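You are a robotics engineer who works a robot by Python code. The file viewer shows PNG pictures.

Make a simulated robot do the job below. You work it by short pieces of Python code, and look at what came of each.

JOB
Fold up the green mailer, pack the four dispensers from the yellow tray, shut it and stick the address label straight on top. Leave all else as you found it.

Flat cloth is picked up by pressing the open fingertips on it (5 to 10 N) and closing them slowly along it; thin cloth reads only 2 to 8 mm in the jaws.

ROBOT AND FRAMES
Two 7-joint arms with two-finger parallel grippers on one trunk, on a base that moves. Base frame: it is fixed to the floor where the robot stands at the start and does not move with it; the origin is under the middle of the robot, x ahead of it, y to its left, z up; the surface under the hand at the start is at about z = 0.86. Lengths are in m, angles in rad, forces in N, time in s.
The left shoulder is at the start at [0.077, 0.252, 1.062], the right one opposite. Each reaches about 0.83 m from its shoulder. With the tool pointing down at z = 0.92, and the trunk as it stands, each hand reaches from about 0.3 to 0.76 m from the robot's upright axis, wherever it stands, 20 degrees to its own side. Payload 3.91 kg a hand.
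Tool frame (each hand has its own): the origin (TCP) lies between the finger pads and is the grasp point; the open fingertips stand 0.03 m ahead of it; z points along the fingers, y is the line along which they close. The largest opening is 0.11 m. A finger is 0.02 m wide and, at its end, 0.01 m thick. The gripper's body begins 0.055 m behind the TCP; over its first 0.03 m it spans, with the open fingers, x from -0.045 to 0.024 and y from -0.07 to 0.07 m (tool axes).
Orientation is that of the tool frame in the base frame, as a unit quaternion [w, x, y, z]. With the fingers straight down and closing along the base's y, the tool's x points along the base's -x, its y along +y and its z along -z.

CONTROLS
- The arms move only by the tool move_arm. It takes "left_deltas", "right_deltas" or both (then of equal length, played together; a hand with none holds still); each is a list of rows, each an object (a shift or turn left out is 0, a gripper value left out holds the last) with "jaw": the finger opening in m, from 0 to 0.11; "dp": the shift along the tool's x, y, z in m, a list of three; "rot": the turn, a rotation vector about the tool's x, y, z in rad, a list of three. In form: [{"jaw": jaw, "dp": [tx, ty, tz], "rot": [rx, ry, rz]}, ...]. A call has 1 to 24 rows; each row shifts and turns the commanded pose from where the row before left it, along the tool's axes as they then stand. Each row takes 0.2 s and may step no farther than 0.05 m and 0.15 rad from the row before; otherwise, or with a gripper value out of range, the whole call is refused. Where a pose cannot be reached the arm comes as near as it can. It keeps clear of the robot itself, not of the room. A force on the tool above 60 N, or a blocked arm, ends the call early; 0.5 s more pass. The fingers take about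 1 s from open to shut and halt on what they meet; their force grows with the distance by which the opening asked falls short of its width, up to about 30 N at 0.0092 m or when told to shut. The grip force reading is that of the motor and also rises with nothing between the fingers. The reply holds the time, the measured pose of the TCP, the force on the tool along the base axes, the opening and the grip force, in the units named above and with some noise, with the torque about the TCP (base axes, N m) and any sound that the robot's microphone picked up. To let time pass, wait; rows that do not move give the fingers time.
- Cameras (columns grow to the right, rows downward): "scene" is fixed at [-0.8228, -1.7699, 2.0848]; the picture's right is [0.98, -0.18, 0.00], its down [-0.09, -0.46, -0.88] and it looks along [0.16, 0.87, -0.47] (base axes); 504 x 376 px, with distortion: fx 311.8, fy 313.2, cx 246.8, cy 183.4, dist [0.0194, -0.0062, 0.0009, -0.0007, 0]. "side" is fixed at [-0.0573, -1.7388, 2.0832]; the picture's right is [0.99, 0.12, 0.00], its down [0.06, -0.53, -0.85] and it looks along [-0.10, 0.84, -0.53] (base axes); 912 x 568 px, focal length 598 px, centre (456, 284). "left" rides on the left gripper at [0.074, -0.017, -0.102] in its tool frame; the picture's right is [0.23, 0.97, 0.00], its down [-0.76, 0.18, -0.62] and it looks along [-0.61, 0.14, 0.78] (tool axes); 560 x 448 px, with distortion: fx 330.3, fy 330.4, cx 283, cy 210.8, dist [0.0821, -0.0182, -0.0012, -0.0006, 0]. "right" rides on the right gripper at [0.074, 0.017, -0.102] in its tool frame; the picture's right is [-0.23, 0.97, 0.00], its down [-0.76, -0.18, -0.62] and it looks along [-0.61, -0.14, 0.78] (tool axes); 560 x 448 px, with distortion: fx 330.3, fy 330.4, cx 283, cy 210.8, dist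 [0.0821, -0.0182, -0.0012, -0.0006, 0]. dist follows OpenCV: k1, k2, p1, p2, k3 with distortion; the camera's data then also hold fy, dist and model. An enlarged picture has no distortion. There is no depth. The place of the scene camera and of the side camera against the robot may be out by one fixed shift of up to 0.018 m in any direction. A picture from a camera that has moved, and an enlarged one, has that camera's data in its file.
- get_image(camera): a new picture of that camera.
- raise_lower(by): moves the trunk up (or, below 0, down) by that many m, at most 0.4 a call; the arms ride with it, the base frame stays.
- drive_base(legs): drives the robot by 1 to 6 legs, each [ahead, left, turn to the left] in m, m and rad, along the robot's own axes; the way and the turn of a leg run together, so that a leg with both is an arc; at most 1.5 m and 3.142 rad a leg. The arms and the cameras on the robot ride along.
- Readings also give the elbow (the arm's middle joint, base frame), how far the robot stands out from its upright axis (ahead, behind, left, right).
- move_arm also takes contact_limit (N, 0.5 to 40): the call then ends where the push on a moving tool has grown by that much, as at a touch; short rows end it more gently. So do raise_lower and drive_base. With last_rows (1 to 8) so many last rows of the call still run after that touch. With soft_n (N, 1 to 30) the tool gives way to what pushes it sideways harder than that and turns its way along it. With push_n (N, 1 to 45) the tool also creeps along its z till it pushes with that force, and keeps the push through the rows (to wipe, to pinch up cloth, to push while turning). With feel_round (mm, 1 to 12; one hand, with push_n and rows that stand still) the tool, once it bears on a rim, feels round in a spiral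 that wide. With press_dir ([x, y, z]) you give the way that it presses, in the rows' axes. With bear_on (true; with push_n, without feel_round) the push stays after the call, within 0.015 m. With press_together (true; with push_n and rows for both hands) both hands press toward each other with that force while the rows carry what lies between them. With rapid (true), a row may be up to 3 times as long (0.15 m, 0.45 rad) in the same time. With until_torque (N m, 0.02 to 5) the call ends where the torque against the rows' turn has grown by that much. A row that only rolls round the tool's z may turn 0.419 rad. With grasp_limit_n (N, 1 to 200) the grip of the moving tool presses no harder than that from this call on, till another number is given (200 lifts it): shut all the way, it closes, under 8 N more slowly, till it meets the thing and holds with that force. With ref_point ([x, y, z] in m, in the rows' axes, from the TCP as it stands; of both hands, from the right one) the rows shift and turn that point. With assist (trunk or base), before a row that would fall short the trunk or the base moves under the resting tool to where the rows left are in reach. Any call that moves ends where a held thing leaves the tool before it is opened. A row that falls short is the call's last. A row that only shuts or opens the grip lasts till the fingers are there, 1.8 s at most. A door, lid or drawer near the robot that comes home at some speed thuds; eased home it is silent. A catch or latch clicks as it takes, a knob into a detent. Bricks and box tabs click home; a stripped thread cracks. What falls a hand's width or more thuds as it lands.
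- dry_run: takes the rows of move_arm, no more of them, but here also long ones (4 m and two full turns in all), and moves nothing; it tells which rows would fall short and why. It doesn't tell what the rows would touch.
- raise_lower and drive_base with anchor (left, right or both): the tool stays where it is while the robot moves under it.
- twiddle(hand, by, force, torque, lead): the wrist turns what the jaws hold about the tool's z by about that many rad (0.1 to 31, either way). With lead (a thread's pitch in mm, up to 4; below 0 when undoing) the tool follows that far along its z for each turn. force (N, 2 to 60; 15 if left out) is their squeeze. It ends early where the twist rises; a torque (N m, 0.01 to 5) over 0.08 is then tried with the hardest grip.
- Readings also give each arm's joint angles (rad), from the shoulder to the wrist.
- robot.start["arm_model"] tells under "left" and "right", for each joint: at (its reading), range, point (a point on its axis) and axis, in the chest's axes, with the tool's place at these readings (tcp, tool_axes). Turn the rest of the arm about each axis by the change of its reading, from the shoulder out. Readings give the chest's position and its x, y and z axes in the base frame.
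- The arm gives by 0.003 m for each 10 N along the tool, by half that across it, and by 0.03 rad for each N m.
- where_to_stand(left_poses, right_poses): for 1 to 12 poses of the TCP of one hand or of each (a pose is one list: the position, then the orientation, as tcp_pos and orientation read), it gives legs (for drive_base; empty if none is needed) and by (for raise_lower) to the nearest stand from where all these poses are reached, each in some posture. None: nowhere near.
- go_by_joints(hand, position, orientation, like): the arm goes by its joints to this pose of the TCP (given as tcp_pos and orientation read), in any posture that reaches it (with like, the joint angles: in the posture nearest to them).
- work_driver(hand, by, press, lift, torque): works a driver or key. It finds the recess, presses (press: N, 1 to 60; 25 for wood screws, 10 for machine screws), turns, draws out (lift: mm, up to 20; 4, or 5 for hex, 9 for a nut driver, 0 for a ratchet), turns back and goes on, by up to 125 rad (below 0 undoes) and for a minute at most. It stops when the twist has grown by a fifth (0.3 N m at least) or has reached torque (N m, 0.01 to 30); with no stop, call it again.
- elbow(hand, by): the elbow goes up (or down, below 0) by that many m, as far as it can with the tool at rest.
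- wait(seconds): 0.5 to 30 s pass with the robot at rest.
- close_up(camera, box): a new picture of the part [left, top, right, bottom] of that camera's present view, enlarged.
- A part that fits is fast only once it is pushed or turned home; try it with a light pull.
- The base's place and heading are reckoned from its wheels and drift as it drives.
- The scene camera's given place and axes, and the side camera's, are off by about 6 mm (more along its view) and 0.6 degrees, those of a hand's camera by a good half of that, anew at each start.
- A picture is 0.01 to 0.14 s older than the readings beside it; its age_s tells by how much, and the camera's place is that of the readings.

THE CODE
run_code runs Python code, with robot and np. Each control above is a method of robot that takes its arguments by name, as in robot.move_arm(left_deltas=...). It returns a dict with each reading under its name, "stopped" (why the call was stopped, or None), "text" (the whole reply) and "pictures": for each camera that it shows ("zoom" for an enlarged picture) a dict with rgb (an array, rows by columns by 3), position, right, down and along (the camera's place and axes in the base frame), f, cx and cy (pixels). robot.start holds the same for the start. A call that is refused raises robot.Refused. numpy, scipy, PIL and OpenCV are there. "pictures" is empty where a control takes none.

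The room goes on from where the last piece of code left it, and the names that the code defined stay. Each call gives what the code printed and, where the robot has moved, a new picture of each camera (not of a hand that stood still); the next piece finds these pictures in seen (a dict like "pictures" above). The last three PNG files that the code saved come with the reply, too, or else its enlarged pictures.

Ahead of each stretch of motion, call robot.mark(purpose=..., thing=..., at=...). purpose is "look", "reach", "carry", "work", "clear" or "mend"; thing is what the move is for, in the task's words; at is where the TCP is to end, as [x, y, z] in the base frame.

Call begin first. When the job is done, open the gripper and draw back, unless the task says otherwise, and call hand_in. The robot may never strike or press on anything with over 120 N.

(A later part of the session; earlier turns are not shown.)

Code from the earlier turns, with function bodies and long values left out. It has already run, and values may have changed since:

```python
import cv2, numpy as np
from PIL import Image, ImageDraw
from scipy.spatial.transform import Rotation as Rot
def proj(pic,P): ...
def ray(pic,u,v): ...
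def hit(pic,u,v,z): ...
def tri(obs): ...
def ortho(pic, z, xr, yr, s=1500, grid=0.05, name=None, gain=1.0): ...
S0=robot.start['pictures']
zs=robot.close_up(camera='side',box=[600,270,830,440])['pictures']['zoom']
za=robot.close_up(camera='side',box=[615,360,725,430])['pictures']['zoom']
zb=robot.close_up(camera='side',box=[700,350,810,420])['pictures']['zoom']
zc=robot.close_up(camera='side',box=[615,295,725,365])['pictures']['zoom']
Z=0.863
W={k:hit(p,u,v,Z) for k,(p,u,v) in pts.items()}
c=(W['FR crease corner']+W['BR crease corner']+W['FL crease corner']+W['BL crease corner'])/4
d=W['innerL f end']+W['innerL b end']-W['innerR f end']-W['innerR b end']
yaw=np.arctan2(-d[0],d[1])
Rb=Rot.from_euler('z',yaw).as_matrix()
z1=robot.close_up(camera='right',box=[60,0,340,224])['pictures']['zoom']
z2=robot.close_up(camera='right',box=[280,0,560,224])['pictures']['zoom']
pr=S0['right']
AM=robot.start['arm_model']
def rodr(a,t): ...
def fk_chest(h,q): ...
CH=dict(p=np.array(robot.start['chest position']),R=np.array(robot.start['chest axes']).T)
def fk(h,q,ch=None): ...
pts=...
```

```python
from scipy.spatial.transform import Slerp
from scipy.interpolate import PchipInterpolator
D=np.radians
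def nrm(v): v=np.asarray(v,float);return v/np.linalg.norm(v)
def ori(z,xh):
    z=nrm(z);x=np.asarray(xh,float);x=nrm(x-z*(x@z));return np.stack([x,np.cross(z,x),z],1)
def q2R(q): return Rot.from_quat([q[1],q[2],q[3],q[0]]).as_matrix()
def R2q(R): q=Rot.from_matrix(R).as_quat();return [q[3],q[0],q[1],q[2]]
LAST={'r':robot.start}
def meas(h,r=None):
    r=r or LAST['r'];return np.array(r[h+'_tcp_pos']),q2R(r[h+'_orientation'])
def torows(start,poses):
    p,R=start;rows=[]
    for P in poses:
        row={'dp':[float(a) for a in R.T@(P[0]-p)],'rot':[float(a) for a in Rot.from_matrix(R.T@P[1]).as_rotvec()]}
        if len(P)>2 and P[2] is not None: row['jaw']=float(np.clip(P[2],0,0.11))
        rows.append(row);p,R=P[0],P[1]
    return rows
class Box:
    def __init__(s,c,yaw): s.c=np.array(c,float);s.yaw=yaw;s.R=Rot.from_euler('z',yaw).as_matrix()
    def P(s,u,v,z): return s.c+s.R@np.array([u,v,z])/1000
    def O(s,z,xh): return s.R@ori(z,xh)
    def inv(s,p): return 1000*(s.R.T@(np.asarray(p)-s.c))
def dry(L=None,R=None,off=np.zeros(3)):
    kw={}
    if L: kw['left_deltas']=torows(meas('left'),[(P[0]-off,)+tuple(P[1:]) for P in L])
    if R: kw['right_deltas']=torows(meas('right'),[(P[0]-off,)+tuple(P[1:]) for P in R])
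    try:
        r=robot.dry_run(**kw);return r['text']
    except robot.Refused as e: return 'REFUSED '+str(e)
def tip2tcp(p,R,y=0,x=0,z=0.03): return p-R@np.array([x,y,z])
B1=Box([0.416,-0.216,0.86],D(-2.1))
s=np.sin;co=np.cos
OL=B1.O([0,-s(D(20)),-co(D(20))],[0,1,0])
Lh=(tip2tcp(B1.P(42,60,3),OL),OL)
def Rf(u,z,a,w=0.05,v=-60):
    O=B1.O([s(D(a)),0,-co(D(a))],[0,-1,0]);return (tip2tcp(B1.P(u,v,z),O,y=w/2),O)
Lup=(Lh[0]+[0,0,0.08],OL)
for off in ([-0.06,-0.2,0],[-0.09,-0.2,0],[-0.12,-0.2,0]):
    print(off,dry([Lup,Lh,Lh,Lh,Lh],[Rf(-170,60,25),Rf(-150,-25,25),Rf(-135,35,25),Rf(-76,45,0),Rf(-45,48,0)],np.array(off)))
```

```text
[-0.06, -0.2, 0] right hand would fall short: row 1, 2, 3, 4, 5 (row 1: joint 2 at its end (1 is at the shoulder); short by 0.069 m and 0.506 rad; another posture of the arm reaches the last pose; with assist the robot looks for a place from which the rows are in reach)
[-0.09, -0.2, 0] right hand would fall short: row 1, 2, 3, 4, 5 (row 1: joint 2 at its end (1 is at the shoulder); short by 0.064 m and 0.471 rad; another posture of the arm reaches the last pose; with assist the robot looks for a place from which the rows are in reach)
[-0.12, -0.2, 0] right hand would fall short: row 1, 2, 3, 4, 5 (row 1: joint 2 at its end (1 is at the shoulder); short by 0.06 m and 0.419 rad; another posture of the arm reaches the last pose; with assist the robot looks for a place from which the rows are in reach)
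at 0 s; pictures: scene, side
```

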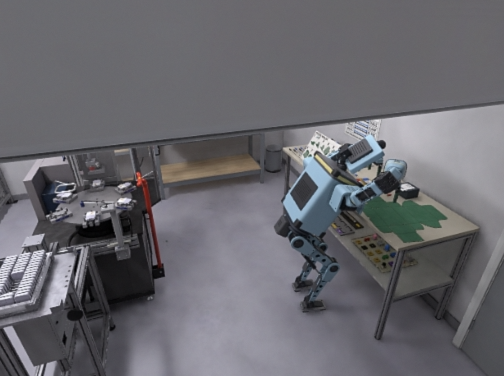

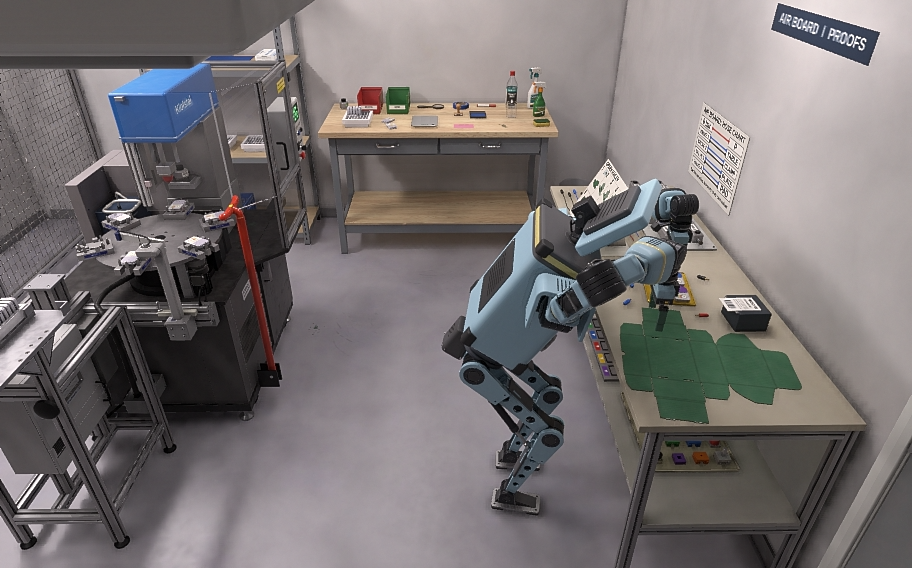

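```python
def _rod(a,t):
    K=np.array([[0,-a[2],a[1]],[a[2],0,-a[0]],[-a[1],a[0],0]]);return np.eye(3)+np.sin(t)*K+(1-np.cos(t))*K@K
MM={h:dict(ax=[nrm(a) for a in AM[h]['axis']],pt=[np.array(a) for a in AM[h]['point']],at=np.array(AM[h]['at']),rg=np.array(AM[h]['range']),tcp=np.array(AM[h]['tcp']),T=Rot.from_matrix(np.array(AM[h]['tool_axes']).T).as_matrix()) for h in('left','right')}
def fkj(h,q,ch):
    m=MM[h];R=ch['R'].copy();t=ch['p'].copy();pts=[];axs=[]
    for i in range(7):
        p=m['pt'][i];Ri=_rod(m['ax'][i],q[i]-m['at'][i])
        pts.append(R@p+t);axs.append(R@m['ax'][i])
        t=R@(p-Ri@p)+t;R=R@Ri
    p=R@m['tcp']+t
    pts=np.array(pts);axs=np.array(axs)
    J=np.vstack([np.cross(axs,p-pts).T,axs.T])
    return p,R@m['T'],J,pts
def ik(h,p,R,q0,ch,it=60,center=0.0):
    rg=MM[h]['rg'];q=np.clip(np.array(q0,float),rg[:,0],rg[:,1])
    for k in range(it):
        pp,RR,J,pts=fkj(h,q,ch)
        e=np.r_[p-pp,0.3*Rot.from_matrix(R@RR.T).as_rotvec()]
        if np.linalg.norm(e)<2e-4 and (center==0 or k>8): break
        J=J.copy();J[3:]*=0.3
        free=np.ones(7,bool)
        for _ in range(3):
            Jf=J*free;Ji=Jf.T@np.linalg.inv(Jf@Jf.T+1e-4*np.eye(6))
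            dq=Ji@e
            if center and k<8:
                g=-(np.exp(-(rg[:,1]-q)/0.2)-np.exp(-(q-rg[:,0])/0.2))*center*free
                dq+=g-Ji@(Jf@g)
            bad=((q+dq>rg[:,1])&(q>=rg[:,1]-1e-6))|((q+dq<rg[:,0])&(q<=rg[:,0]+1e-6))
            if not bad.any():break
            free&=~bad
        dq*=min(1,0.3/max(1e-9,np.abs(dq).max()));q=np.clip(q+dq,rg[:,0],rg[:,1])
    pp,RR,J,pts=fkj(h,q,ch)
    err=np.linalg.norm(np.r_[p-pp,0.3*Rot.from_matrix(R@RR.T).as_rotvec()])
    return q,err,pts
def margin(h,q): rg=MM[h]['rg'];return np.minimum(q-rg[:,0],rg[:,1]-q).min()
def sols(h,p,R,ch,n=40,seed=0):
    rs=np.random.RandomState(seed);rg=MM[h]['rg'];out=[]
    for i in range(n):
        q,e,pts=ik(h,p,R,rs.uniform(rg[:,0],rg[:,1]),ch)
        if e<1e-3: out.append((q,pts[3]))
    out.sort(key=lambda a:(np.sign(a[0][5]),a[1][2]));return out
def chest(off): return dict(p=CH['p']+np.array(off),R=CH['R'])
ch=chest([-0.09,-0.2,0])
for name,P in [('start',Rf(-150,-25,25)),('up',Rf(-76,45,0))]:
    print(name)
    for q,e in sols('right',P[0],P[1],ch): print(q.round(2),(e-[-0.09,-0.2,0]).round(2),round(margin('right',q),2))
```

```text
start
[ 1.86  0.39 -1.42  2.44  1.02 -1.97  0.35] [ 0.39 -0.35  0.98] 0.04
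[ 1.95  0.4  -1.49  2.44 -2.08  1.9  -2.74] [ 0.39 -0.35  1.01] 0.07
[ 1.97  0.4  -1.5   2.44 -2.07  1.88 -2.74] [ 0.39 -0.36  1.01] 0.07
[ 2.81  0.16 -2.18  2.44 -1.85  1.04 -2.4 ] [ 0.35 -0.28  1.26] 0.07
up
[ 1.89  0.37 -1.1   1.91  1.47 -2.   -0.08] [ 0.39 -0.35  1.  ] 0.0
[ 2.97  0.19 -2.37  1.91  2.35 -0.92 -0.44] [ 0.32 -0.29  1.29] 0.0
[ 2.52  0.44 -1.83  1.91 -1.26  1.38  3.  ] [ 0.37 -0.37  1.17] 0.0
[ 2.7   0.37 -2.04  1.91 -1.12  1.2   2.93] [ 0.35 -0.35  1.22] 0.08
at 0 s; pictures: none, as the robot has not moved
```

```python
def sp1(a,p,q):
    p=p-a*(a@p);q=q-a*(a@q);return np.arctan2(a@np.cross(p,q),p@q)
def sp2(a1,a2,p,q):
    c=a1@a2;al=(c*(a2@p)-a1@q)/(c*c-1);be=(c*(a1@q)-a2@p)/(c*c-1);n=np.cross(a1,a2)
    g2=(p@p-al*al-be*be-2*al*be*c)/(n@n)
    if g2<0:return []
    return [(sp1(a1,z,q),sp1(a2,p,z)) for z in (al*a1+be*a2+sg*np.sqrt(g2)*n for sg in(1,-1))]
def eul(a1,a2,a3,R):
    out=[]
    for t1,t2 in sp2(a1,a2,a3,R@a3):
        M=(_rod(a1,t1)@_rod(a2,t2)).T@R;v=nrm(np.cross(a3,[0.3,0.5,0.81]));out.append((t1,t2,sp1(a3,v,M@v)))
    return out
def wrap(q,rg):
    mid=rg.mean(-1);return (q-mid+np.pi)%(2*np.pi)-np.pi+mid
def allik(h,p,R,ch,psis=np.radians(np.arange(-180,180,6))):
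    m=MM[h];S=m['pt'][1];W0=m['pt'][5];E=m['pt'][3];ax=m['ax']
    pc=ch['R'].T@(p-ch['p']);Rc=ch['R'].T@R;Rt=Rc@m['T'].T
    W=pc+Rt@(W0-m['tcp']);d=np.linalg.norm(W-S)
    ts=np.linspace(m['rg'][3,0],m['rg'][3,1],60)
    ds=np.array([np.linalg.norm(E+_rod(ax[3],t-m['at'][3])@(W0-E)-S) for t in ts])
    i0=ds.argmax()
    if d>ds.max() or d<ds[-1]: return []
    q4=np.interp(-d,-ds[i0:],ts[i0:]);R4=_rod(ax[3],q4-m['at'][3]);W1=E+R4@(W0-E)
    a=nrm(W1-S);e=nrm((E-S)-a*(a@(E-S)));A=np.stack([a,e,np.cross(a,e)],1)
    b=nrm(W-S);up=ch['R'].T@np.array([0,0,1.]);u=nrm(up-b*(b@up));o=np.cross(b,u)*(-1 if h=='left' else 1)
    out=[]
    for ps in psis:  # 0 = elbow straight out to its side, + = up
        e2=o*np.cos(ps)+u*np.sin(ps);Rs=np.stack([b,e2,np.cross(b,e2)],1)@A.T
        for s3 in eul(ax[0],ax[1],ax[2],Rs):
            q3=wrap(np.array(s3)+m['at'][:3],m['rg'][:3])
            if (q3<m['rg'][:3,0]).any() or (q3>m['rg'][:3,1]).any():continue
            for w3 in eul(ax[4],ax[5],ax[6],(Rs@R4).T@Rt):
                q=wrap(np.r_[q3,q4,np.array(w3)+m['at'][4:]],m['rg'])
                if margin(h,q)>0: out.append((np.degrees(ps),q,ch['p']+ch['R']@(S+Rs@(E-S))))
    return out
def summ(h,p,R,ch,lo=-70,hi=100):
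    o=allik(h,p,R,ch,np.radians(np.arange(lo,hi,5)));s=''
    for sg in(1,-1):
        a=[x for x in o if np.sign(x[1][5])==sg]
        if a:
            b=max(a,key=lambda x:margin(h,x[1]));ps=[round(x[0]) for x in a]
            rs=[];st=ps[0]
            for i in range(1,len(ps)+1):
                if i==len(ps) or ps[i]-ps[i-1]>5: rs.append((st,ps[i-1]));st=ps[i] if i<len(ps) else None
            s+='\n    q6%+d psi %s best %d m=%.2f %s'%(sg,rs,b[0],margin(h,b[1]),b[1].round(2))
    return s or ' NONE'
for h in('left','right'): print(h,summ(h,*meas(h),CH))
for x in (-0.06,-0.12):
  ch=chest([x,-0.2,0]);print('base x',x)
  for name,P in [('start',Rf(-150,-25,25)),('up',Rf(-76,45,0))]: print(name,summ('right',P[0],P[1],ch))
  for name,P in [('startflip',Rf(-150,-25,25)),('upflip',Rf(-76,45,0))]: print(name,summ('right',P[0],P[1]@np.diag([-1,-1,1]),ch))
  print('Lh',summ('left',Lh[0],Lh[1],ch))
```

```text
left 
    q6+1 psi [(-10, 30)] best 10 m=0.30 [ 2.64  0.59 -1.64  1.75 -1.12  1.7  -1.97]
    q6-1 psi [(-10, 30)] best 10 m=0.30 [ 2.64  0.59 -1.64  1.75  2.02 -1.7   1.17]
right 
    q6+1 psi [(-10, 45)] best 14 m=0.36 [-0.02  2.21  1.18  2.16 -0.87  1.64 -2.01]
    q6-1 psi [(-10, 45)] best 14 m=0.36 [-0.02  2.21  1.18  2.16  2.27 -1.64  1.13]
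base x -0.06
start  NONE
up 
    q6+1 psi [(35, 50)] best 45 m=0.07 [ 2.9   0.29 -2.22  2.01 -0.97  1.01  2.9 ]
    q6-1 psi [(-20, 50)] best 10 m=0.50 [ 2.4   0.48 -1.66  2.01  1.79 -1.5  -0.02]
startflip  NONE
upflip 
    q6+1 psi [(-20, 50)] best 10 m=0.50 [ 2.4   0.48 -1.66  2.01 -1.35  1.5  -0.02]
    q6-1 psi [(35, 50)] best 45 m=0.07 [ 2.9   0.29 -2.22  2.01  2.17 -1.01  2.9 ]
Lh 
    q6+1 psi [(-55, 60)] best 25 m=0.42 [ 2.49  0.45 -2.03  1.71 -1.08  0.94  2.58]
    q6-1 psi [(-55, 60)] best 5 m=0.75 [ 2.22  0.52 -1.66  1.71  1.79 -1.19 -0.45]
base x -0.12
start 
    q6+1 psi [(-20, 55)] best -5 m=0.15 [ 2.02  0.44 -1.54  2.36 -2.07  1.79 -2.82]
    q6-1 psi [(-20, 55)] best -5 m=0.15 [ 2.02  0.44 -1.54  2.36  1.07 -1.79  0.32]
up 
    q6+1 psi [(-25, 55)] best 40 m=0.19 [ 2.77  0.3  -2.18  1.79 -1.    1.12  2.78]
    q6-1 psi [(-25, 55)] best 14 m=0.52 [ 2.45  0.43 -1.77  1.79  1.84 -1.45 -0.21]
startflip 
    q6+1 psi [(-20, 55)] best -5 m=0.15 [ 2.02  0.44 -1.54  2.36 -2.07  1.79  0.32]
    q6-1 psi [(-20, 55)] best -5 m=0.15 [ 2.02  0.44 -1.54  2.36  1.07 -1.79 -2.82]
upflip 
    q6+1 psi [(-25, 55)] best 14 m=0.52 [ 2.45  0.43 -1.77  1.79 -1.3   1.45 -0.21]
    q6-1 psi [(-25, 55)] best 40 m=0.19 [ 2.77  0.3  -2.18  1.79  2.14 -1.12  2.78]
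Lh 
    q6+1 psi [(-60, 55)] best 20 m=0.58 [ 2.38  0.38 -1.93  1.43 -1.07  1.07  2.42]
    q6-1 psi [(-60, 55)] best 5 m=0.76 [ 2.21  0.42 -1.66  1.43  1.85 -1.24 -0.64]
at 0 s; pictures: none, as the robot has not moved
```

```python
B0=Box([0.4557,-0.1665,0.86],D(-2.1))
B1=Box([0.42,-0.295,0.86],D(-2.1))
def dirv(tilt,az): return np.array([s(D(tilt))*co(D(az)),s(D(tilt))*s(D(az)),-co(D(tilt))])
def TP(B,u,v,z,tilt,az,xh,y=0,x=0):
    O=B.O(dirv(tilt,az),xh);return (tip2tcp(B.P(u,v,z),O,y=y,x=x),O)
K={
 'L hold0':('left',TP(B0,15,75,3,35,0,[-1,0,0])),
 'L hold1':('left',TP(B1,15,75,3,35,0,[-1,0,0])),
 'L hold2':('left',TP(B1,15,75,3,5,0,[-1,0,0])),
 'R dust0 az60':('right',TP(B1,245,-145,-15,55,60,[-1,0,0])),
 'R dust0 az45':('right',TP(B1,255,-145,-15,55,45,[-1,1,0])),
 'R dust0 az60 camout':('right',TP(B1,245,-145,-15,55,60,[0,-1,0])),
 'R dust0 az60 camup':('right',TP(B1,245,-145,-15,55,60,[0,0,1])),
 'R dust90':('right',TP(B1,83,-145,155,60,90,[-1,0,0])),
 'R dust120':('right',TP(B1,0,-145,140,60,90,[-1,0,0])),
 'R front0':('right',TP(B1,-146,-70,-22,20,0,[0,-1,0],y=0.025)),
 'R front90':('right',TP(B1,-76,-70,45,0,0,[0,-1,0],y=0.025)),
 'R side0':('right',TP(B1,0,-260,-20,45,90,[-1,0,0])),
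 'R side90':('right',TP(B1,0,-110,150,30,90,[-1,0,0])),
 'R side end':('right',TP(B1,0,-104,20,0,90,[-1,0,0])),
}
for off in ([-0.08,-0.29,0],):
    ch=chest(off)
    for k,(h,P) in K.items(): print(k,P[0],summ(h,P[0],P[1],ch))
```

```text
L hold0 [ 0.4562 -0.0915  0.8876] 
    q6+1 psi [(-65, 45)] best -20 m=0.35 [ 1.65  0.81 -1.07  2.17 -2.34  1.61 -2.03]
    q6-1 psi [(-65, 45)] best -20 m=0.35 [ 1.65  0.81 -1.07  2.17  0.8  -1.61  1.11]
L hold1 [ 0.4205 -0.22    0.8876] 
    q6+1 psi [(-40, 65)] best 0 m=0.38 [ 2.1   0.49 -1.6   2.14 -2.23  1.57 -1.53]
    q6-1 psi [(-40, 65)] best 0 m=0.38 [ 2.1   0.49 -1.6   2.14  0.91 -1.57  1.62]
L hold2 [ 0.4351 -0.2205  0.8929] 
    q6+1 psi [(-30, 65)] best 14 m=0.59 [ 2.37  0.4  -1.81  1.74 -1.46  1.36 -1.87]
    q6-1 psi [(-30, 65)] best 14 m=0.59 [ 2.37  0.4  -1.81  1.74  1.68 -1.36  1.28]
R dust0 az60 [ 0.6465 -0.4697  0.8622] 
    q6+1 psi [(-70, 15), (35, 50)] best -35 m=0.33 [ 1.63  0.52 -0.83  1.1  -1.55  1.   -2.67]
    q6-1 psi [(-70, 25), (45, 50)] best -20 m=0.99 [ 1.75  0.59 -1.13  1.1   1.83 -0.85  0.44]
R dust0 az45 [ 0.6515 -0.466   0.8622] 
    q6+1 psi [(-70, 40), (50, 50)] best -5 m=1.07 [ 1.89  0.67 -1.45  1.28 -1.53  0.55 -1.83]
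    q6-1 psi [(-70, 30), (45, 50)] best -5 m=1.07 [ 1.89  0.67 -1.45  1.28  1.61 -0.55  1.31]
R dust0 az60 camout [ 0.6465 -0.4697  0.8622] 
    q6+1 psi [(-70, 50)] best -5 m=1.03 [ 1.91  0.63 -1.44  1.1  -1.04  0.72  1.47]
    q6-1 psi [(-70, 25), (45, 50)] best -20 m=0.99 [ 1.75  0.59 -1.13  1.1   1.83 -0.85 -1.6 ]
R dust0 az60 camup [ 0.6465 -0.4697  0.8622] 
    q6+1 psi [(-70, 50)] best -5 m=1.03 [ 1.91  0.63 -1.44  1.1  -1.04  0.72 -0.88]
    q6-1 psi [(-70, 25), (45, 50)] best -5 m=0.75 [ 1.91  0.63 -1.44  1.1   2.1  -0.72  2.26]
R dust90 [ 0.4967 -0.4689  1.03  ] 
    q6+1 psi [(-70, 20), (45, 45)] best -35 m=0.61 [ 1.73  0.74 -0.73  1.52 -1.12  1.4  -2.39]
    q6-1 psi [(-70, 15), (45, 45)] best -25 m=0.70 [ 1.86  0.82 -0.95  1.52  2.16 -1.29  0.68]
R dust120 [ 0.4137 -0.4659  1.015 ] 
    q6+1 psi [(-70, 20), (40, 55)] best -40 m=0.62 [ 1.45  0.82 -0.47  1.9  -1.2   1.39 -2.2 ]
    q6-1 psi [(-70, 15), (45, 55)] best -40 m=0.62 [ 1.45  0.82 -0.47  1.9   1.94 -1.39  0.94]
R front0 [ 0.2848 -0.3601  0.8747] 
    q6+1 psi [(-15, 55)] best -10 m=0.11 [ 1.95  0.42 -1.45  2.4  -1.98  1.86 -2.78]
    q6-1 psi [(-15, 55)] best -10 m=0.11 [ 1.95  0.42 -1.45  2.4   1.16 -1.86  0.36]
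R front90 [ 0.3665 -0.3631  0.935 ] 
    q6+1 psi [(25, 50)] best 40 m=0.12 [ 2.81  0.32 -2.16  1.93 -1.02  1.09  2.88]
    q6-1 psi [(-20, 50)] best 10 m=0.50 [ 2.39  0.46 -1.67  1.93  1.79 -1.5  -0.09]
R side0 [ 0.4097 -0.576   0.8612] 
    q6+1 psi [(-65, 20), (40, 65)] best -35 m=0.43 [ 1.09  0.92 -0.32  1.8  -1.39  1.55 -2.57]
    q6-1 psi [(-65, 35), (60, 65)] best -14 m=0.71 [ 1.35  1.14 -0.78  1.8   1.97 -1.28  0.49]
R side90 [ 0.4154 -0.4199  1.036 ] 
    q6+1 psi [(-50, 40)] best -5 m=0.63 [ 2.34  0.8  -1.42  1.83 -1.12  1.35 -2.03]
    q6-1 psi [(-50, 40)] best -5 m=0.63 [ 2.34  0.8  -1.42  1.83  2.02 -1.35  1.11]
R side end [ 0.4162 -0.3989  0.91  ] 
    q6+1 psi [(-25, 60)] best 14 m=0.54 [ 2.42  0.51 -1.82  1.8  -1.35  1.41 -1.86]
    q6-1 psi [(-25, 60)] best 14 m=0.54 [ 2.42  0.51 -1.82  1.8   1.79 -1.41  1.29]
at 0 s; pictures: none, as the robot has not moved
```

```python
tray0=robot.close_up(camera='left',box=[260,0,560,240])['pictures']['zoom']
side0=robot.close_up(camera='side',box=[600,250,790,368])['pictures']['zoom']
def show(r,keys=('tcp_pos','wrist_force','ft_torque','finger_gap','gripper_force','joint angles'),hands=('left','right')):
    LAST['r']=r
    print('t',r['time_s'],'stopped:',r['stopped'])
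    for h in hands: print(' ',h,*[r.get(h+'_'+k) for k in keys])
    known=('time_s','left_','right_','trunk travel','robot x','stands out','chest ')
    ex=[l for l in r['text'].split('\n') if l.strip() and not l.startswith(known)]
    if ex: print('  >>',' | '.join(ex))
robot.mark(purpose='reach',thing='green mailer',at=[0.387,-0.146,1.067])
r=robot.drive_base(legs=[[-0.09,-0.29,0.0]])
LAST['r']=r;print(r['text'])
```

```text
time_s: 3.0
left_tcp_pos: [0.3871, -0.1521, 1.068]
left_orientation: [0.0, 0.001, 1.0, 0.001]
left_wrist_force: [0.1, -0.3, 0.8]
left_ft_torque: [-0.02, -0.01, 0.01]
left_finger_gap: 0.1099
left_gripper_force: 0.1
left_joint angles: [2.29, 0.536, -1.175, 1.738, 1.803, -2.011, 1.285]
left_elbow: [0.2803, 0.1028, 1.1218]
right_tcp_pos: [0.2708, -0.5328, 1.0895]
right_orientation: [0.0, 0.0, 1.0, 0.001]
right_wrist_force: [0.6, -0.4, 0.4]
right_ft_torque: [-0.01, 0.0, 0.02]
right_finger_gap: 0.1102
right_gripper_force: 0.1
right_joint angles: [0.353, 2.389, 0.703, 2.15, -0.712, 1.407, -2.246]
right_elbow: [0.0626, -0.7571, 1.3088]
trunk travel left (down, up): [-0.325, 0.189]
robot x, y, heading: [-0.0919, -0.3011, -0.005]
stands out: [0.524, 0.311, 0.471, 0.545]
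chest position: [-0.0307, -0.2947, 1.0733]
chest axes: [[0.8456, 0.0, -0.5339], [0.0009, 1.0, 0.0014], [0.5339, -0.0017, 0.8456]]
at 3 s; pictures: scene, right, left, side, 024_zoom.png, 025_zoom.png
```

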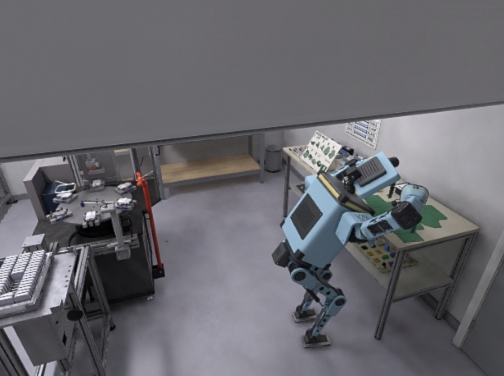

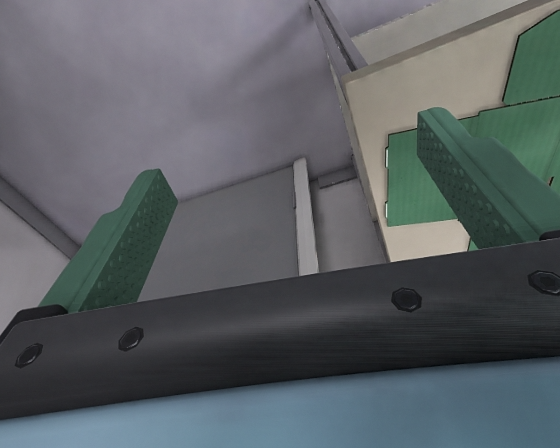

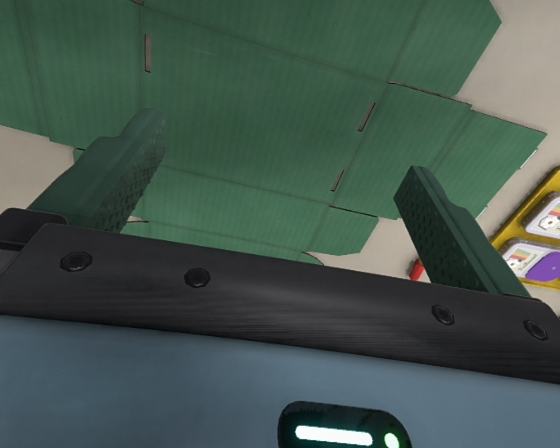

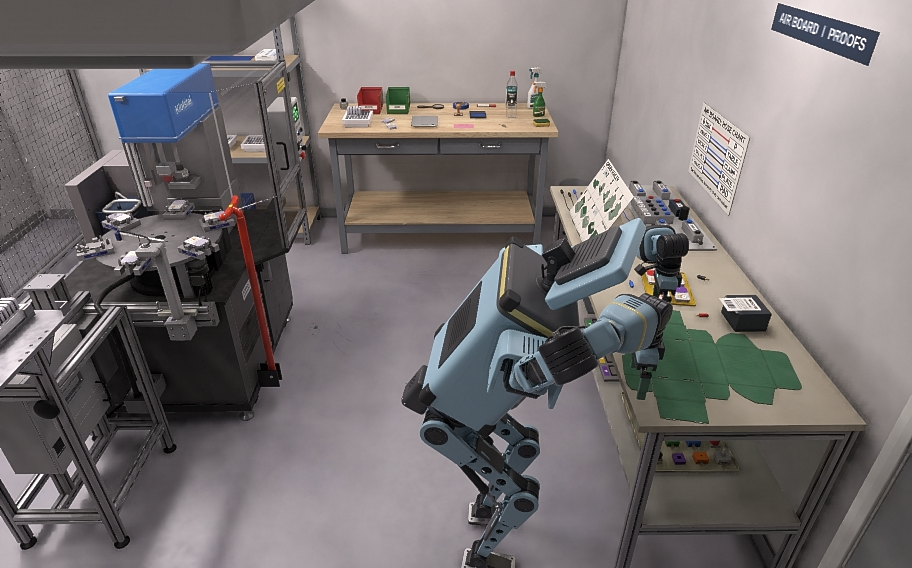

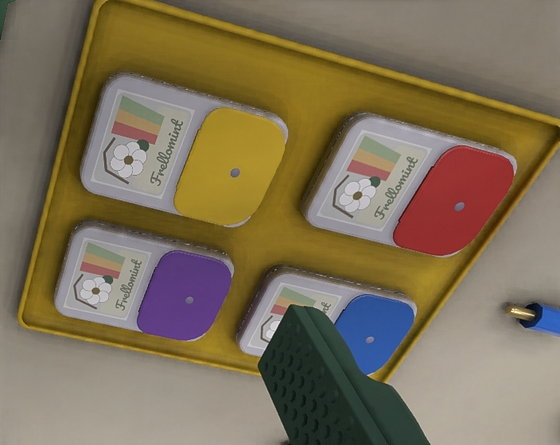

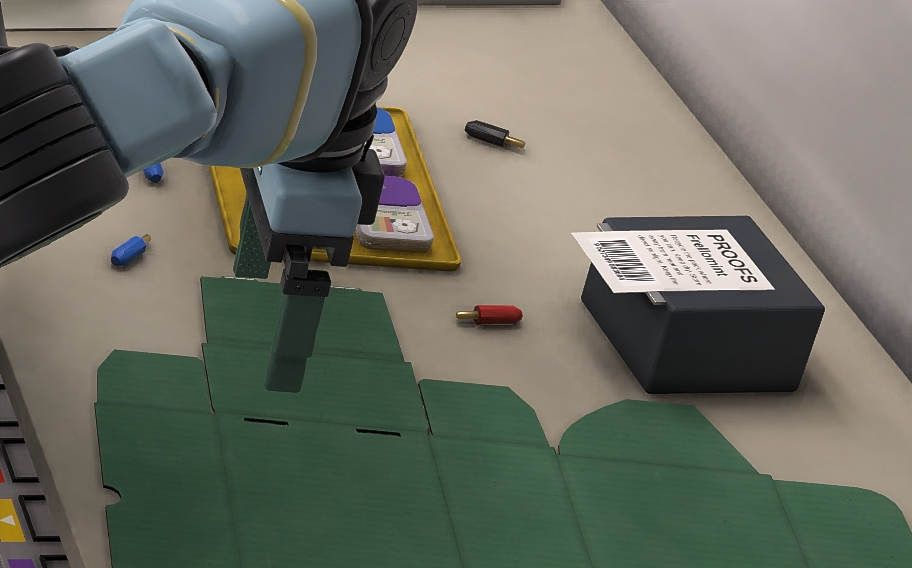

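```python
S1=dict(seen)
g=robot.close_up(camera='scene',box=[298,128,352,174])['pictures']['zoom']
g2=robot.close_up(camera='side',box=[555,155,655,245])['pictures']['zoom']
def rectify(p,quad,w,h):
    M=cv2.getPerspectiveTransform(np.float32(quad),np.float32([[0,0],[w,0],[w,h],[0,h]]));return cv2.warpPerspective(p['rgb'],M,(w,h),flags=cv2.INTER_CUBIC)
Image.fromarray(g['rgb']).resize((1008,752),Image.LANCZOS).save('a.png')
Image.fromarray(g2['rgb']).save('b.png')
ortho(S1['left'],0.863,(0.28,0.68),(-0.4,0.18),s=1800,name='c.png',gain=1.5)
```

```text
at 3 s; pictures: a.png, b.png, c.png
```

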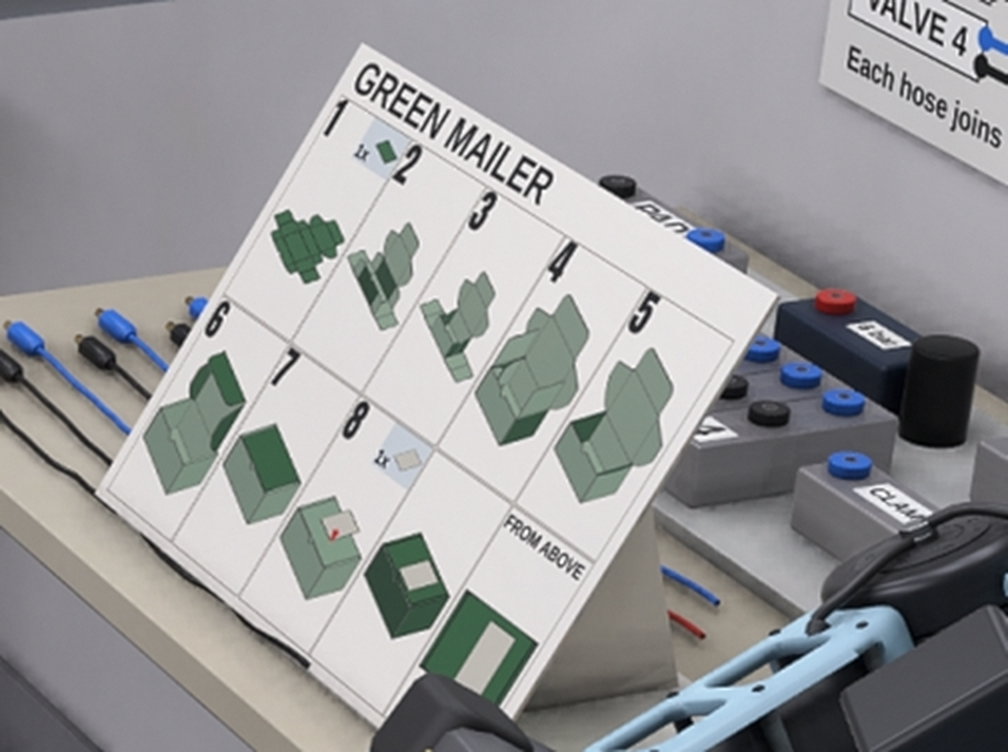

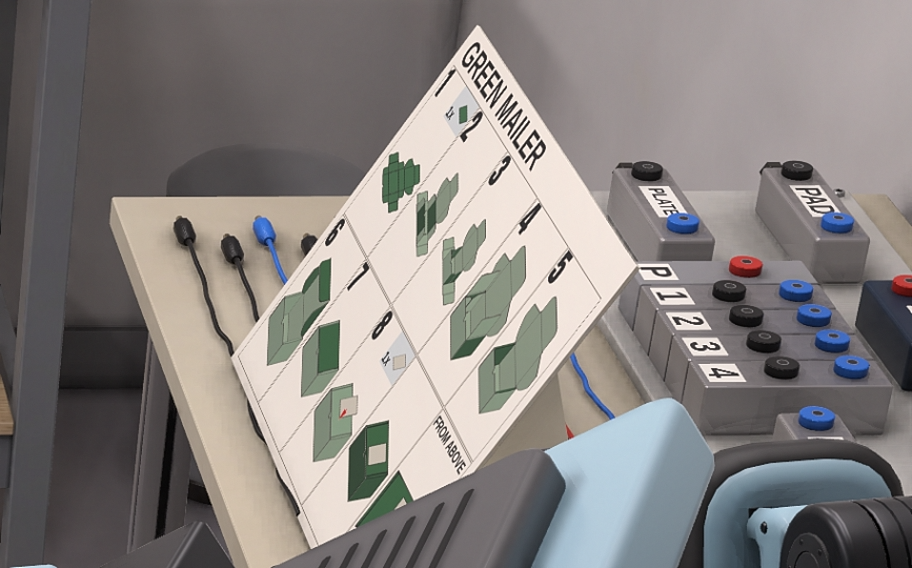

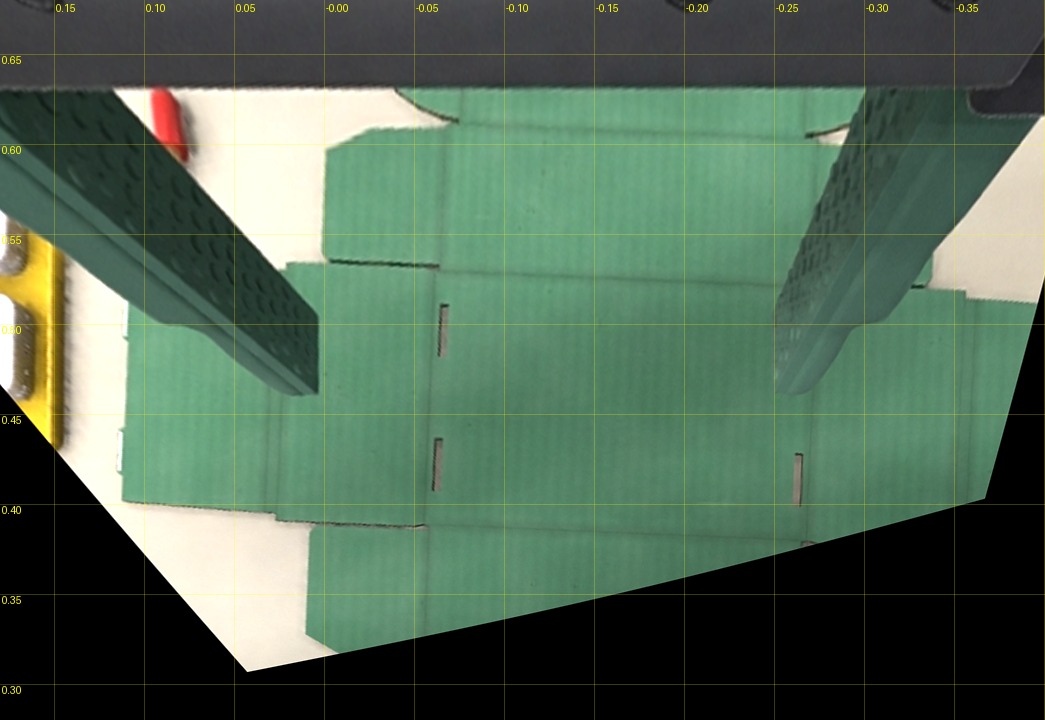

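```python
# corners in g (504x376): TL, TR, BL known; BR from lines
TL=np.array([362,43])/2;TR=np.array([780,297])/2;BL=np.array([96,493])/2
def inter(a,b,c,d):
    l1=np.cross([*a,1],[*b,1]);l2=np.cross([*c,1],[*d,1]);p=np.cross(l1,l2);return p[:2]/p[2]
BR=inter(BL,np.array([372,722])/2,TR,np.array([514,718])/2)
Image.fromarray(rectify(g,[TL,TR,BR,BL],1200,850)).save('a.png')
g3=robot.close_up(camera='scene',box=[308,150,334,174])['pictures']['zoom']
Image.fromarray(g3['rgb']).resize((1008,752),Image.LANCZOS).save('b.png')
```

```text
at 3 s; pictures: a.png, b.png
```

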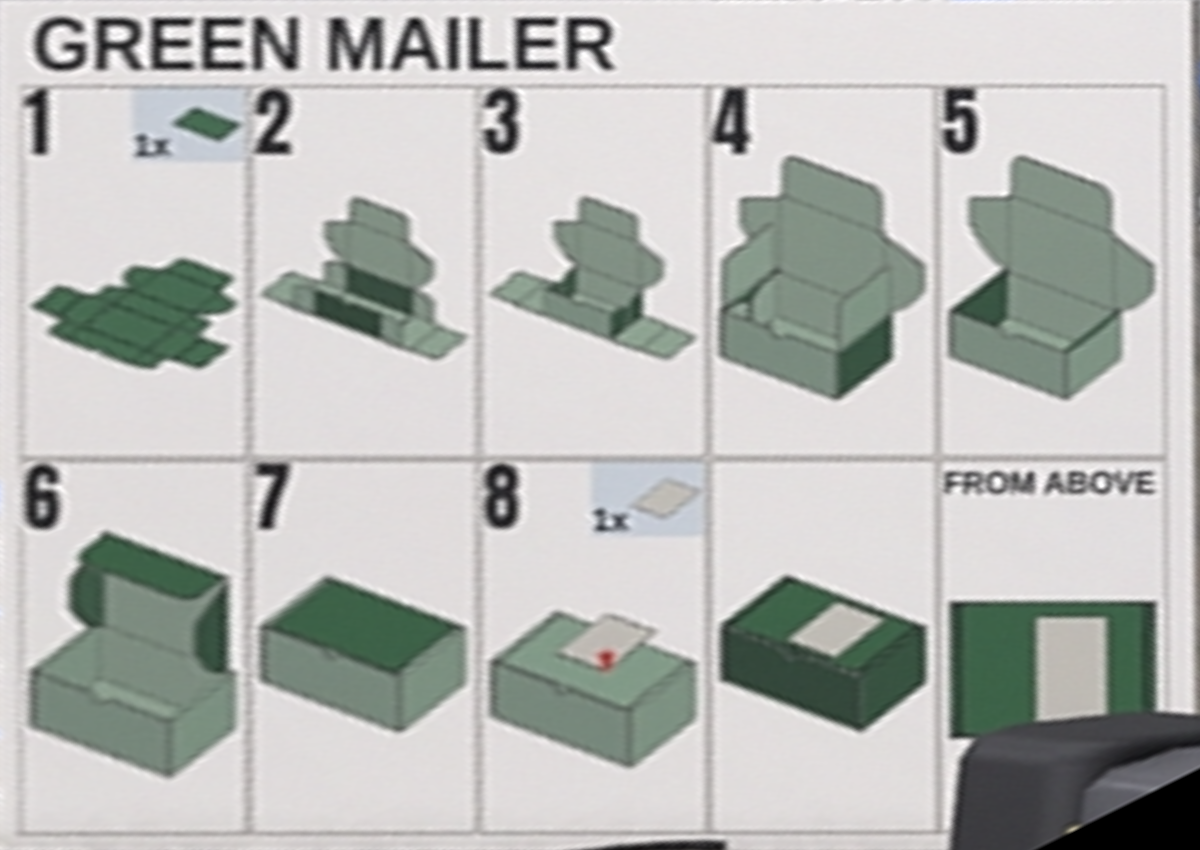

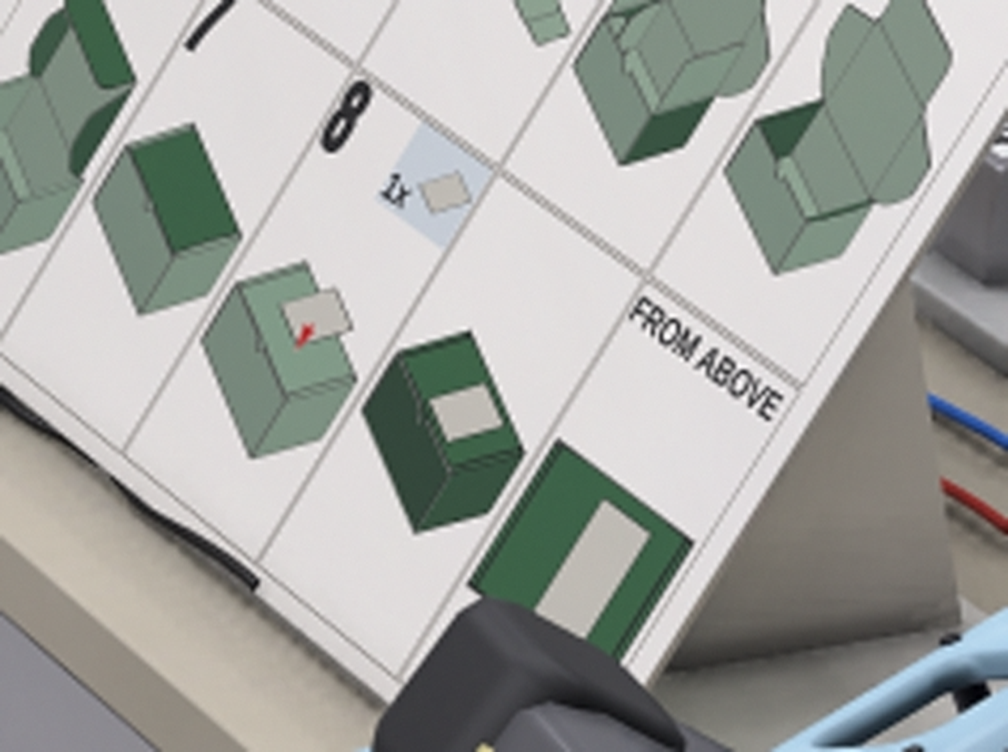

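```python
def curchest(r=None):
    r=r or LAST['r'];return dict(p=np.array(r['chest position']),R=Rot.from_matrix(np.array(r['chest axes']).T).as_matrix())
B0=Box([0.4553,-0.1665,0.86],D(-2.3))
B1=Box([0.42,-0.295,0.86],D(-2.3))
def fork(B,th,az,tilt,w=0.04,dep=30,r=165,back=0,vv=-170):
    # lower pad touches the dust flap's edge dep mm from the tip
    Rp=Rot.from_rotvec([0,-D(th),0]).as_matrix()
    d=dirv(tilt,az);y=nrm(np.cross([1,0,0],d));y=y if y[2]>0 else -y   # +y = upper finger
    x=np.cross(y,d);O=np.stack([x,y,d],1)
    E=np.array([r,vv,-1.5])
    tcp=E+d*(dep-30-back)+y*w*500
    p=np.array([73,0,1.5])+Rp@tcp
    return (B.P(*p),B.R@Rp@O,w)
ch=curchest()
for th in (0,20,45,70,90,105,120):
    f=min(1,th/100);P=fork(B1,th,65+55*f,55+10*f)
    print(th,P[0],'z',P[1][:,2],'x',P[1][:,0],summ('right',P[0],P[1],ch))
P0=fork(B1,0,65,55,back=60);Ph=(P0[0]+[0,0,0.08],P0[1])
o=[a for a in allik('right',Ph[0],Ph[1],ch,np.radians([-10,0,10])) ]
for a in o:print(a)
q0=np.array(LAST['r']['right_joint angles'])
for a in o:
    if abs(a[0])<1:
        print('to',a[1])
        for t in np.linspace(0,1,7): 
            p,R,J,pts=fkj('right',q0+(a[1]-q0)*t,ch);print('   ',p,pts[3])
```

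```text
0 [ 0.6515 -0.4622  0.8758] z [ 0.3757  0.7279 -0.5736] x [-0.9264  0.3114 -0.2117] 
    q6+1 psi [(-70, 5), (35, 50)] best -45 m=0.23 [ 1.67  0.38 -0.7   0.91 -1.6   1.15 -2.77]
    q6-1 psi [(-70, 20), (50, 50)] best -25 m=0.87 [ 1.8   0.48 -1.07  0.91  1.86 -0.99  0.35]
20 [ 0.6363 -0.4627  0.9321] z [ 0.4093  0.798  -0.4424] x [-0.8741  0.2039 -0.441 ] 
    q6+1 psi [(-70, -30), (10, 50)] best 29 m=0.34 [ 2.35  0.56 -2.19  1.09  0.1   0.65  2.66]
    q6-1 psi [(-70, 15), (40, 50)] best -29 m=0.96 [ 1.75  0.56 -0.94  1.09  1.88 -0.96  0.15]
45 [ 0.592  -0.4619  0.9893] z [ 0.3958  0.8464 -0.3562] x [-0.7051  0.0316 -0.7085] 
    q6+1 psi [(-15, 45)] best 20 m=0.52 [ 2.41  0.74 -2.05  1.36 -0.05  0.58  2.41]
    q6-1 psi [(-70, 10), (35, 45)] best -35 m=1.02 [ 1.68  0.65 -0.78  1.36  1.84 -0.98 -0.05]
70 [ 0.5278 -0.4599  1.022 ] z [ 0.4048  0.843  -0.3543] x [-0.4345 -0.1635 -0.8857] 
    q6+1 psi [(-70, 50)] best 10 m=0.55 [ 2.42  0.94 -1.88  1.68 -0.47  0.48  2.43]
    q6-1 psi [(-70, 15), (30, 50)] best -45 m=0.83 [ 1.5   0.66 -0.5   1.68  1.62 -1.11 -0.16]
90 [ 0.4704 -0.4577  1.0265] z [ 0.4708  0.7996 -0.3727] x [-0.1891 -0.3212 -0.9279] 
    q6+1 psi [(-70, 50)] best 14 m=0.46 [-0.48  2.11  1.02  1.98 -0.67  0.27  2.4 ]
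    q6-1 psi [(-70, 20), (30, 50)] best -65 m=0.53 [ 1.28  0.46 -0.14  1.98  1.3  -1.42 -0.28]
105 [ 0.4283 -0.456   1.0167] z [ 0.5566  0.7632 -0.3283] x [ 0.0072 -0.3996 -0.9167] 
    q6+1 psi [(-70, -20), (15, 55)] best 20 m=0.30 [-0.28  2.07  0.77  2.21 -2.15  0.05 -2.6 ]
    q6-1 psi [(-70, 30)] best -70 m=0.30 [ 1.13  0.39 -0.04  2.21  1.16 -1.45 -0.41]
120 [ 0.3901 -0.4544  0.9963] z [ 0.6236  0.7605 -0.1811] x [ 0.2434 -0.4091 -0.8794] 
    q6+1 psi [(-70, -20), (-5, 0), (15, 55)] best -70 m=0.12 [ 0.88  0.37  0.02  2.39 -2.03  1.26  2.49]
    q6-1 psi [(-70, 55)] best -70 m=0.12 [ 0.88  0.37  0.02  2.39  1.11 -1.26 -0.65]
(np.float64(-10.0), array([ 2.0971,  0.6727, -1.3656,  1.0713,  2.1364, -1.0098,  0.4462]), array([ 0.2645, -0.7313,  1.0578]))
(np.float64(-10.0), array([ 2.0971,  0.6727, -1.3656,  1.0713, -1.0052,  1.0098, -2.6952]), array([ 0.2645, -0.7313,  1.0578]))
(np.float64(-10.0), array([-1.0445,  2.4689,  1.7759,  1.0713,  2.1364, -1.0098,  0.4462]), array([ 0.2645, -0.7313,  1.0578]))
(np.float64(-10.0), array([-1.0445,  2.4689,  1.7759,  1.0713, -1.0052,  1.0098, -2.6952]), array([ 0.2645, -0.7313,  1.0578]))
(np.float64(0.0), array([ 2.2064,  0.6808, -1.5863,  1.0713,  2.3231, -0.9367,  0.3778]), array([ 0.2626, -0.7331,  1.0816]))
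(np.float64(0.0), array([ 2.2064,  0.6808, -1.5863,  1.0713, -0.8186,  0.9368, -2.7635]), array([ 0.2626, -0.7331,  1.0816]))
(np.float64(0.0), array([-0.9351,  2.4608,  1.5553,  1.0713,  2.3231, -0.9367,  0.3778]), array([ 0.2626, -0.7331,  1.0816]))
(np.float64(0.0), array([-0.9351,  2.4608,  1.5553,  1.0713, -0.8186,  0.9368, -2.7635]), array([ 0.2626, -0.7331,  1.0816]))
(np.float64(10.0), array([ 2.3153,  0.67  , -1.8065,  1.0713,  2.5258, -0.876 ,  0.2895]), array([ 0.2615, -0.7308,  1.1054]))
(np.float64(10.0), array([ 2.3153,  0.67  , -1.8065,  1.0713, -0.6159,  0.876 , -2.8519]), array([ 0.2615, -0.7308,  1.1054]))
(np.float64(10.0), array([-0.8263,  2.4715,  1.335 ,  1.0713,  2.5258, -0.876 ,  0.2895]), array([ 0.2615, -0.7308,  1.1054]))
(np.float64(10.0), array([-0.8263,  2.4715,  1.335 ,  1.0713, -0.6159,  0.876 , -2.8519]), array([ 0.2615, -0.7308,  1.1054]))
to [ 2.2064  0.6808 -1.5863  1.0713  2.3231 -0.9367  0.3778]
    [ 0.2693 -0.5333  1.0906] [ 0.0617 -0.7604  1.3077]
    [ 0.3221 -0.5546  1.1944] [-0.0034 -0.8287  1.2412]
    [ 0.3951 -0.6991  1.2864] [-0.0186 -0.8698  1.1473]
    [ 0.4863 -0.8527  1.2258] [ 0.0224 -0.8789  1.0609]
    [ 0.5967 -0.8388  1.0761] [ 0.1038 -0.8556  1.014 ]
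    [ 0.6546 -0.6755  0.9836] [ 0.1948 -0.8046  1.0226]
    [ 0.629  -0.5059  0.9903] [ 0.2626 -0.7331  1.0816]
to [ 2.2064  0.6808 -1.5863  1.0713 -0.8186  0.9368 -2.7635]
    [ 0.2693 -0.5333  1.0906] [ 0.0617 -0.7604  1.3077]
    [ 0.3169 -0.6392  1.129 ] [-0.0034 -0.8287  1.2412]
    [ 0.3549 -0.7309  1.1101] [-0.0186 -0.8698  1.1473]
    [ 0.4153 -0.7581  1.0499] [ 0.0224 -0.8789  1.0609]
    [ 0.4972 -0.7052  0.9942] [ 0.1038 -0.8556  1.014 ]
    [ 0.5729 -0.6029  0.9725] [ 0.1948 -0.8046  1.0226]
    [ 0.6289 -0.5059  0.9903] [ 0.2626 -0.7331  1.0816]
to [-0.9351  2.4608  1.5553  1.0713  2.3231 -0.9367  0.3778]
    [ 0.2693 -0.5333  1.0906] [ 0.0617 -0.7604  1.3077]
    [ 0.3085 -0.4052  1.1429] [ 0.1115 -0.7551  1.2913]
    [ 0.4003 -0.3504  1.2373] [ 0.1572 -0.7501  1.2647]
    [ 0.5316 -0.387   1.2802] [ 0.1969 -0.7453  1.2288]
    [ 0.64   -0.4636  1.2168] [ 0.2286 -0.7408  1.1851]
    [ 0.6699 -0.5091  1.0882] [ 0.2509 -0.7368  1.1353]
    [ 0.629  -0.5059  0.9903] [ 0.2626 -0.7331  1.0816]
to [-0.9351  2.4608  1.5553  1.0713 -0.8186  0.9368 -2.7635]
    [ 0.2693 -0.5333  1.0906] [ 0.0617 -0.7604  1.3077]
    [ 0.331  -0.4995  1.0976] [ 0.1115 -0.7551  1.2913]
    [ 0.3925 -0.4716  1.0996] [ 0.1572 -0.7501  1.2647]
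    [ 0.4546 -0.4543  1.0946] [ 0.1969 -0.7453  1.2288]
    [ 0.517  -0.4524  1.0782] [ 0.2286 -0.7408  1.1851]
    [ 0.5771 -0.4691  1.0452] [ 0.2509 -0.7368  1.1353]
    [ 0.629  -0.5059  0.9902] [ 0.2626 -0.7331  1.0816]
at 3 s; pictures: none, as the robot has not moved
```

```python
robot.mark(purpose='reach',thing='green mailer (back wall)',at=[float(a) for a in Ph[0]])
try:
    r=robot.go_by_joints(hand='right',position=[float(a) for a in Ph[0]],orientation=[float(a) for a in R2q(Ph[1])],like=[2.05,0.66,-1.26,1.07,2.05,-1.05,0.47])
    show(r);print(r['chest position'],r['right_elbow'])
except robot.Refused as e: print('REFUSED',e)
```

```text
t 8.7 stopped: None
  left [0.3873, -0.1506, 1.0671] [0.4, 0.0, -0.4] [-0.03, 0.01, -0.03] 0.1099 0.2 [2.286, 0.538, -1.176, 1.74, 1.801, -2.007, 1.283]
  right [0.6287, -0.5057, 0.9905] [-0.7, 0.1, 0.6] [0.0, -0.02, -0.02] 0.1102 0.2 [2.037, 0.665, -1.251, 1.073, 2.047, -1.051, 0.476]
[-0.0302, -0.293, 1.0733] [0.2646, -0.7272, 1.0442]
at 9 s; pictures: scene, right, side
```

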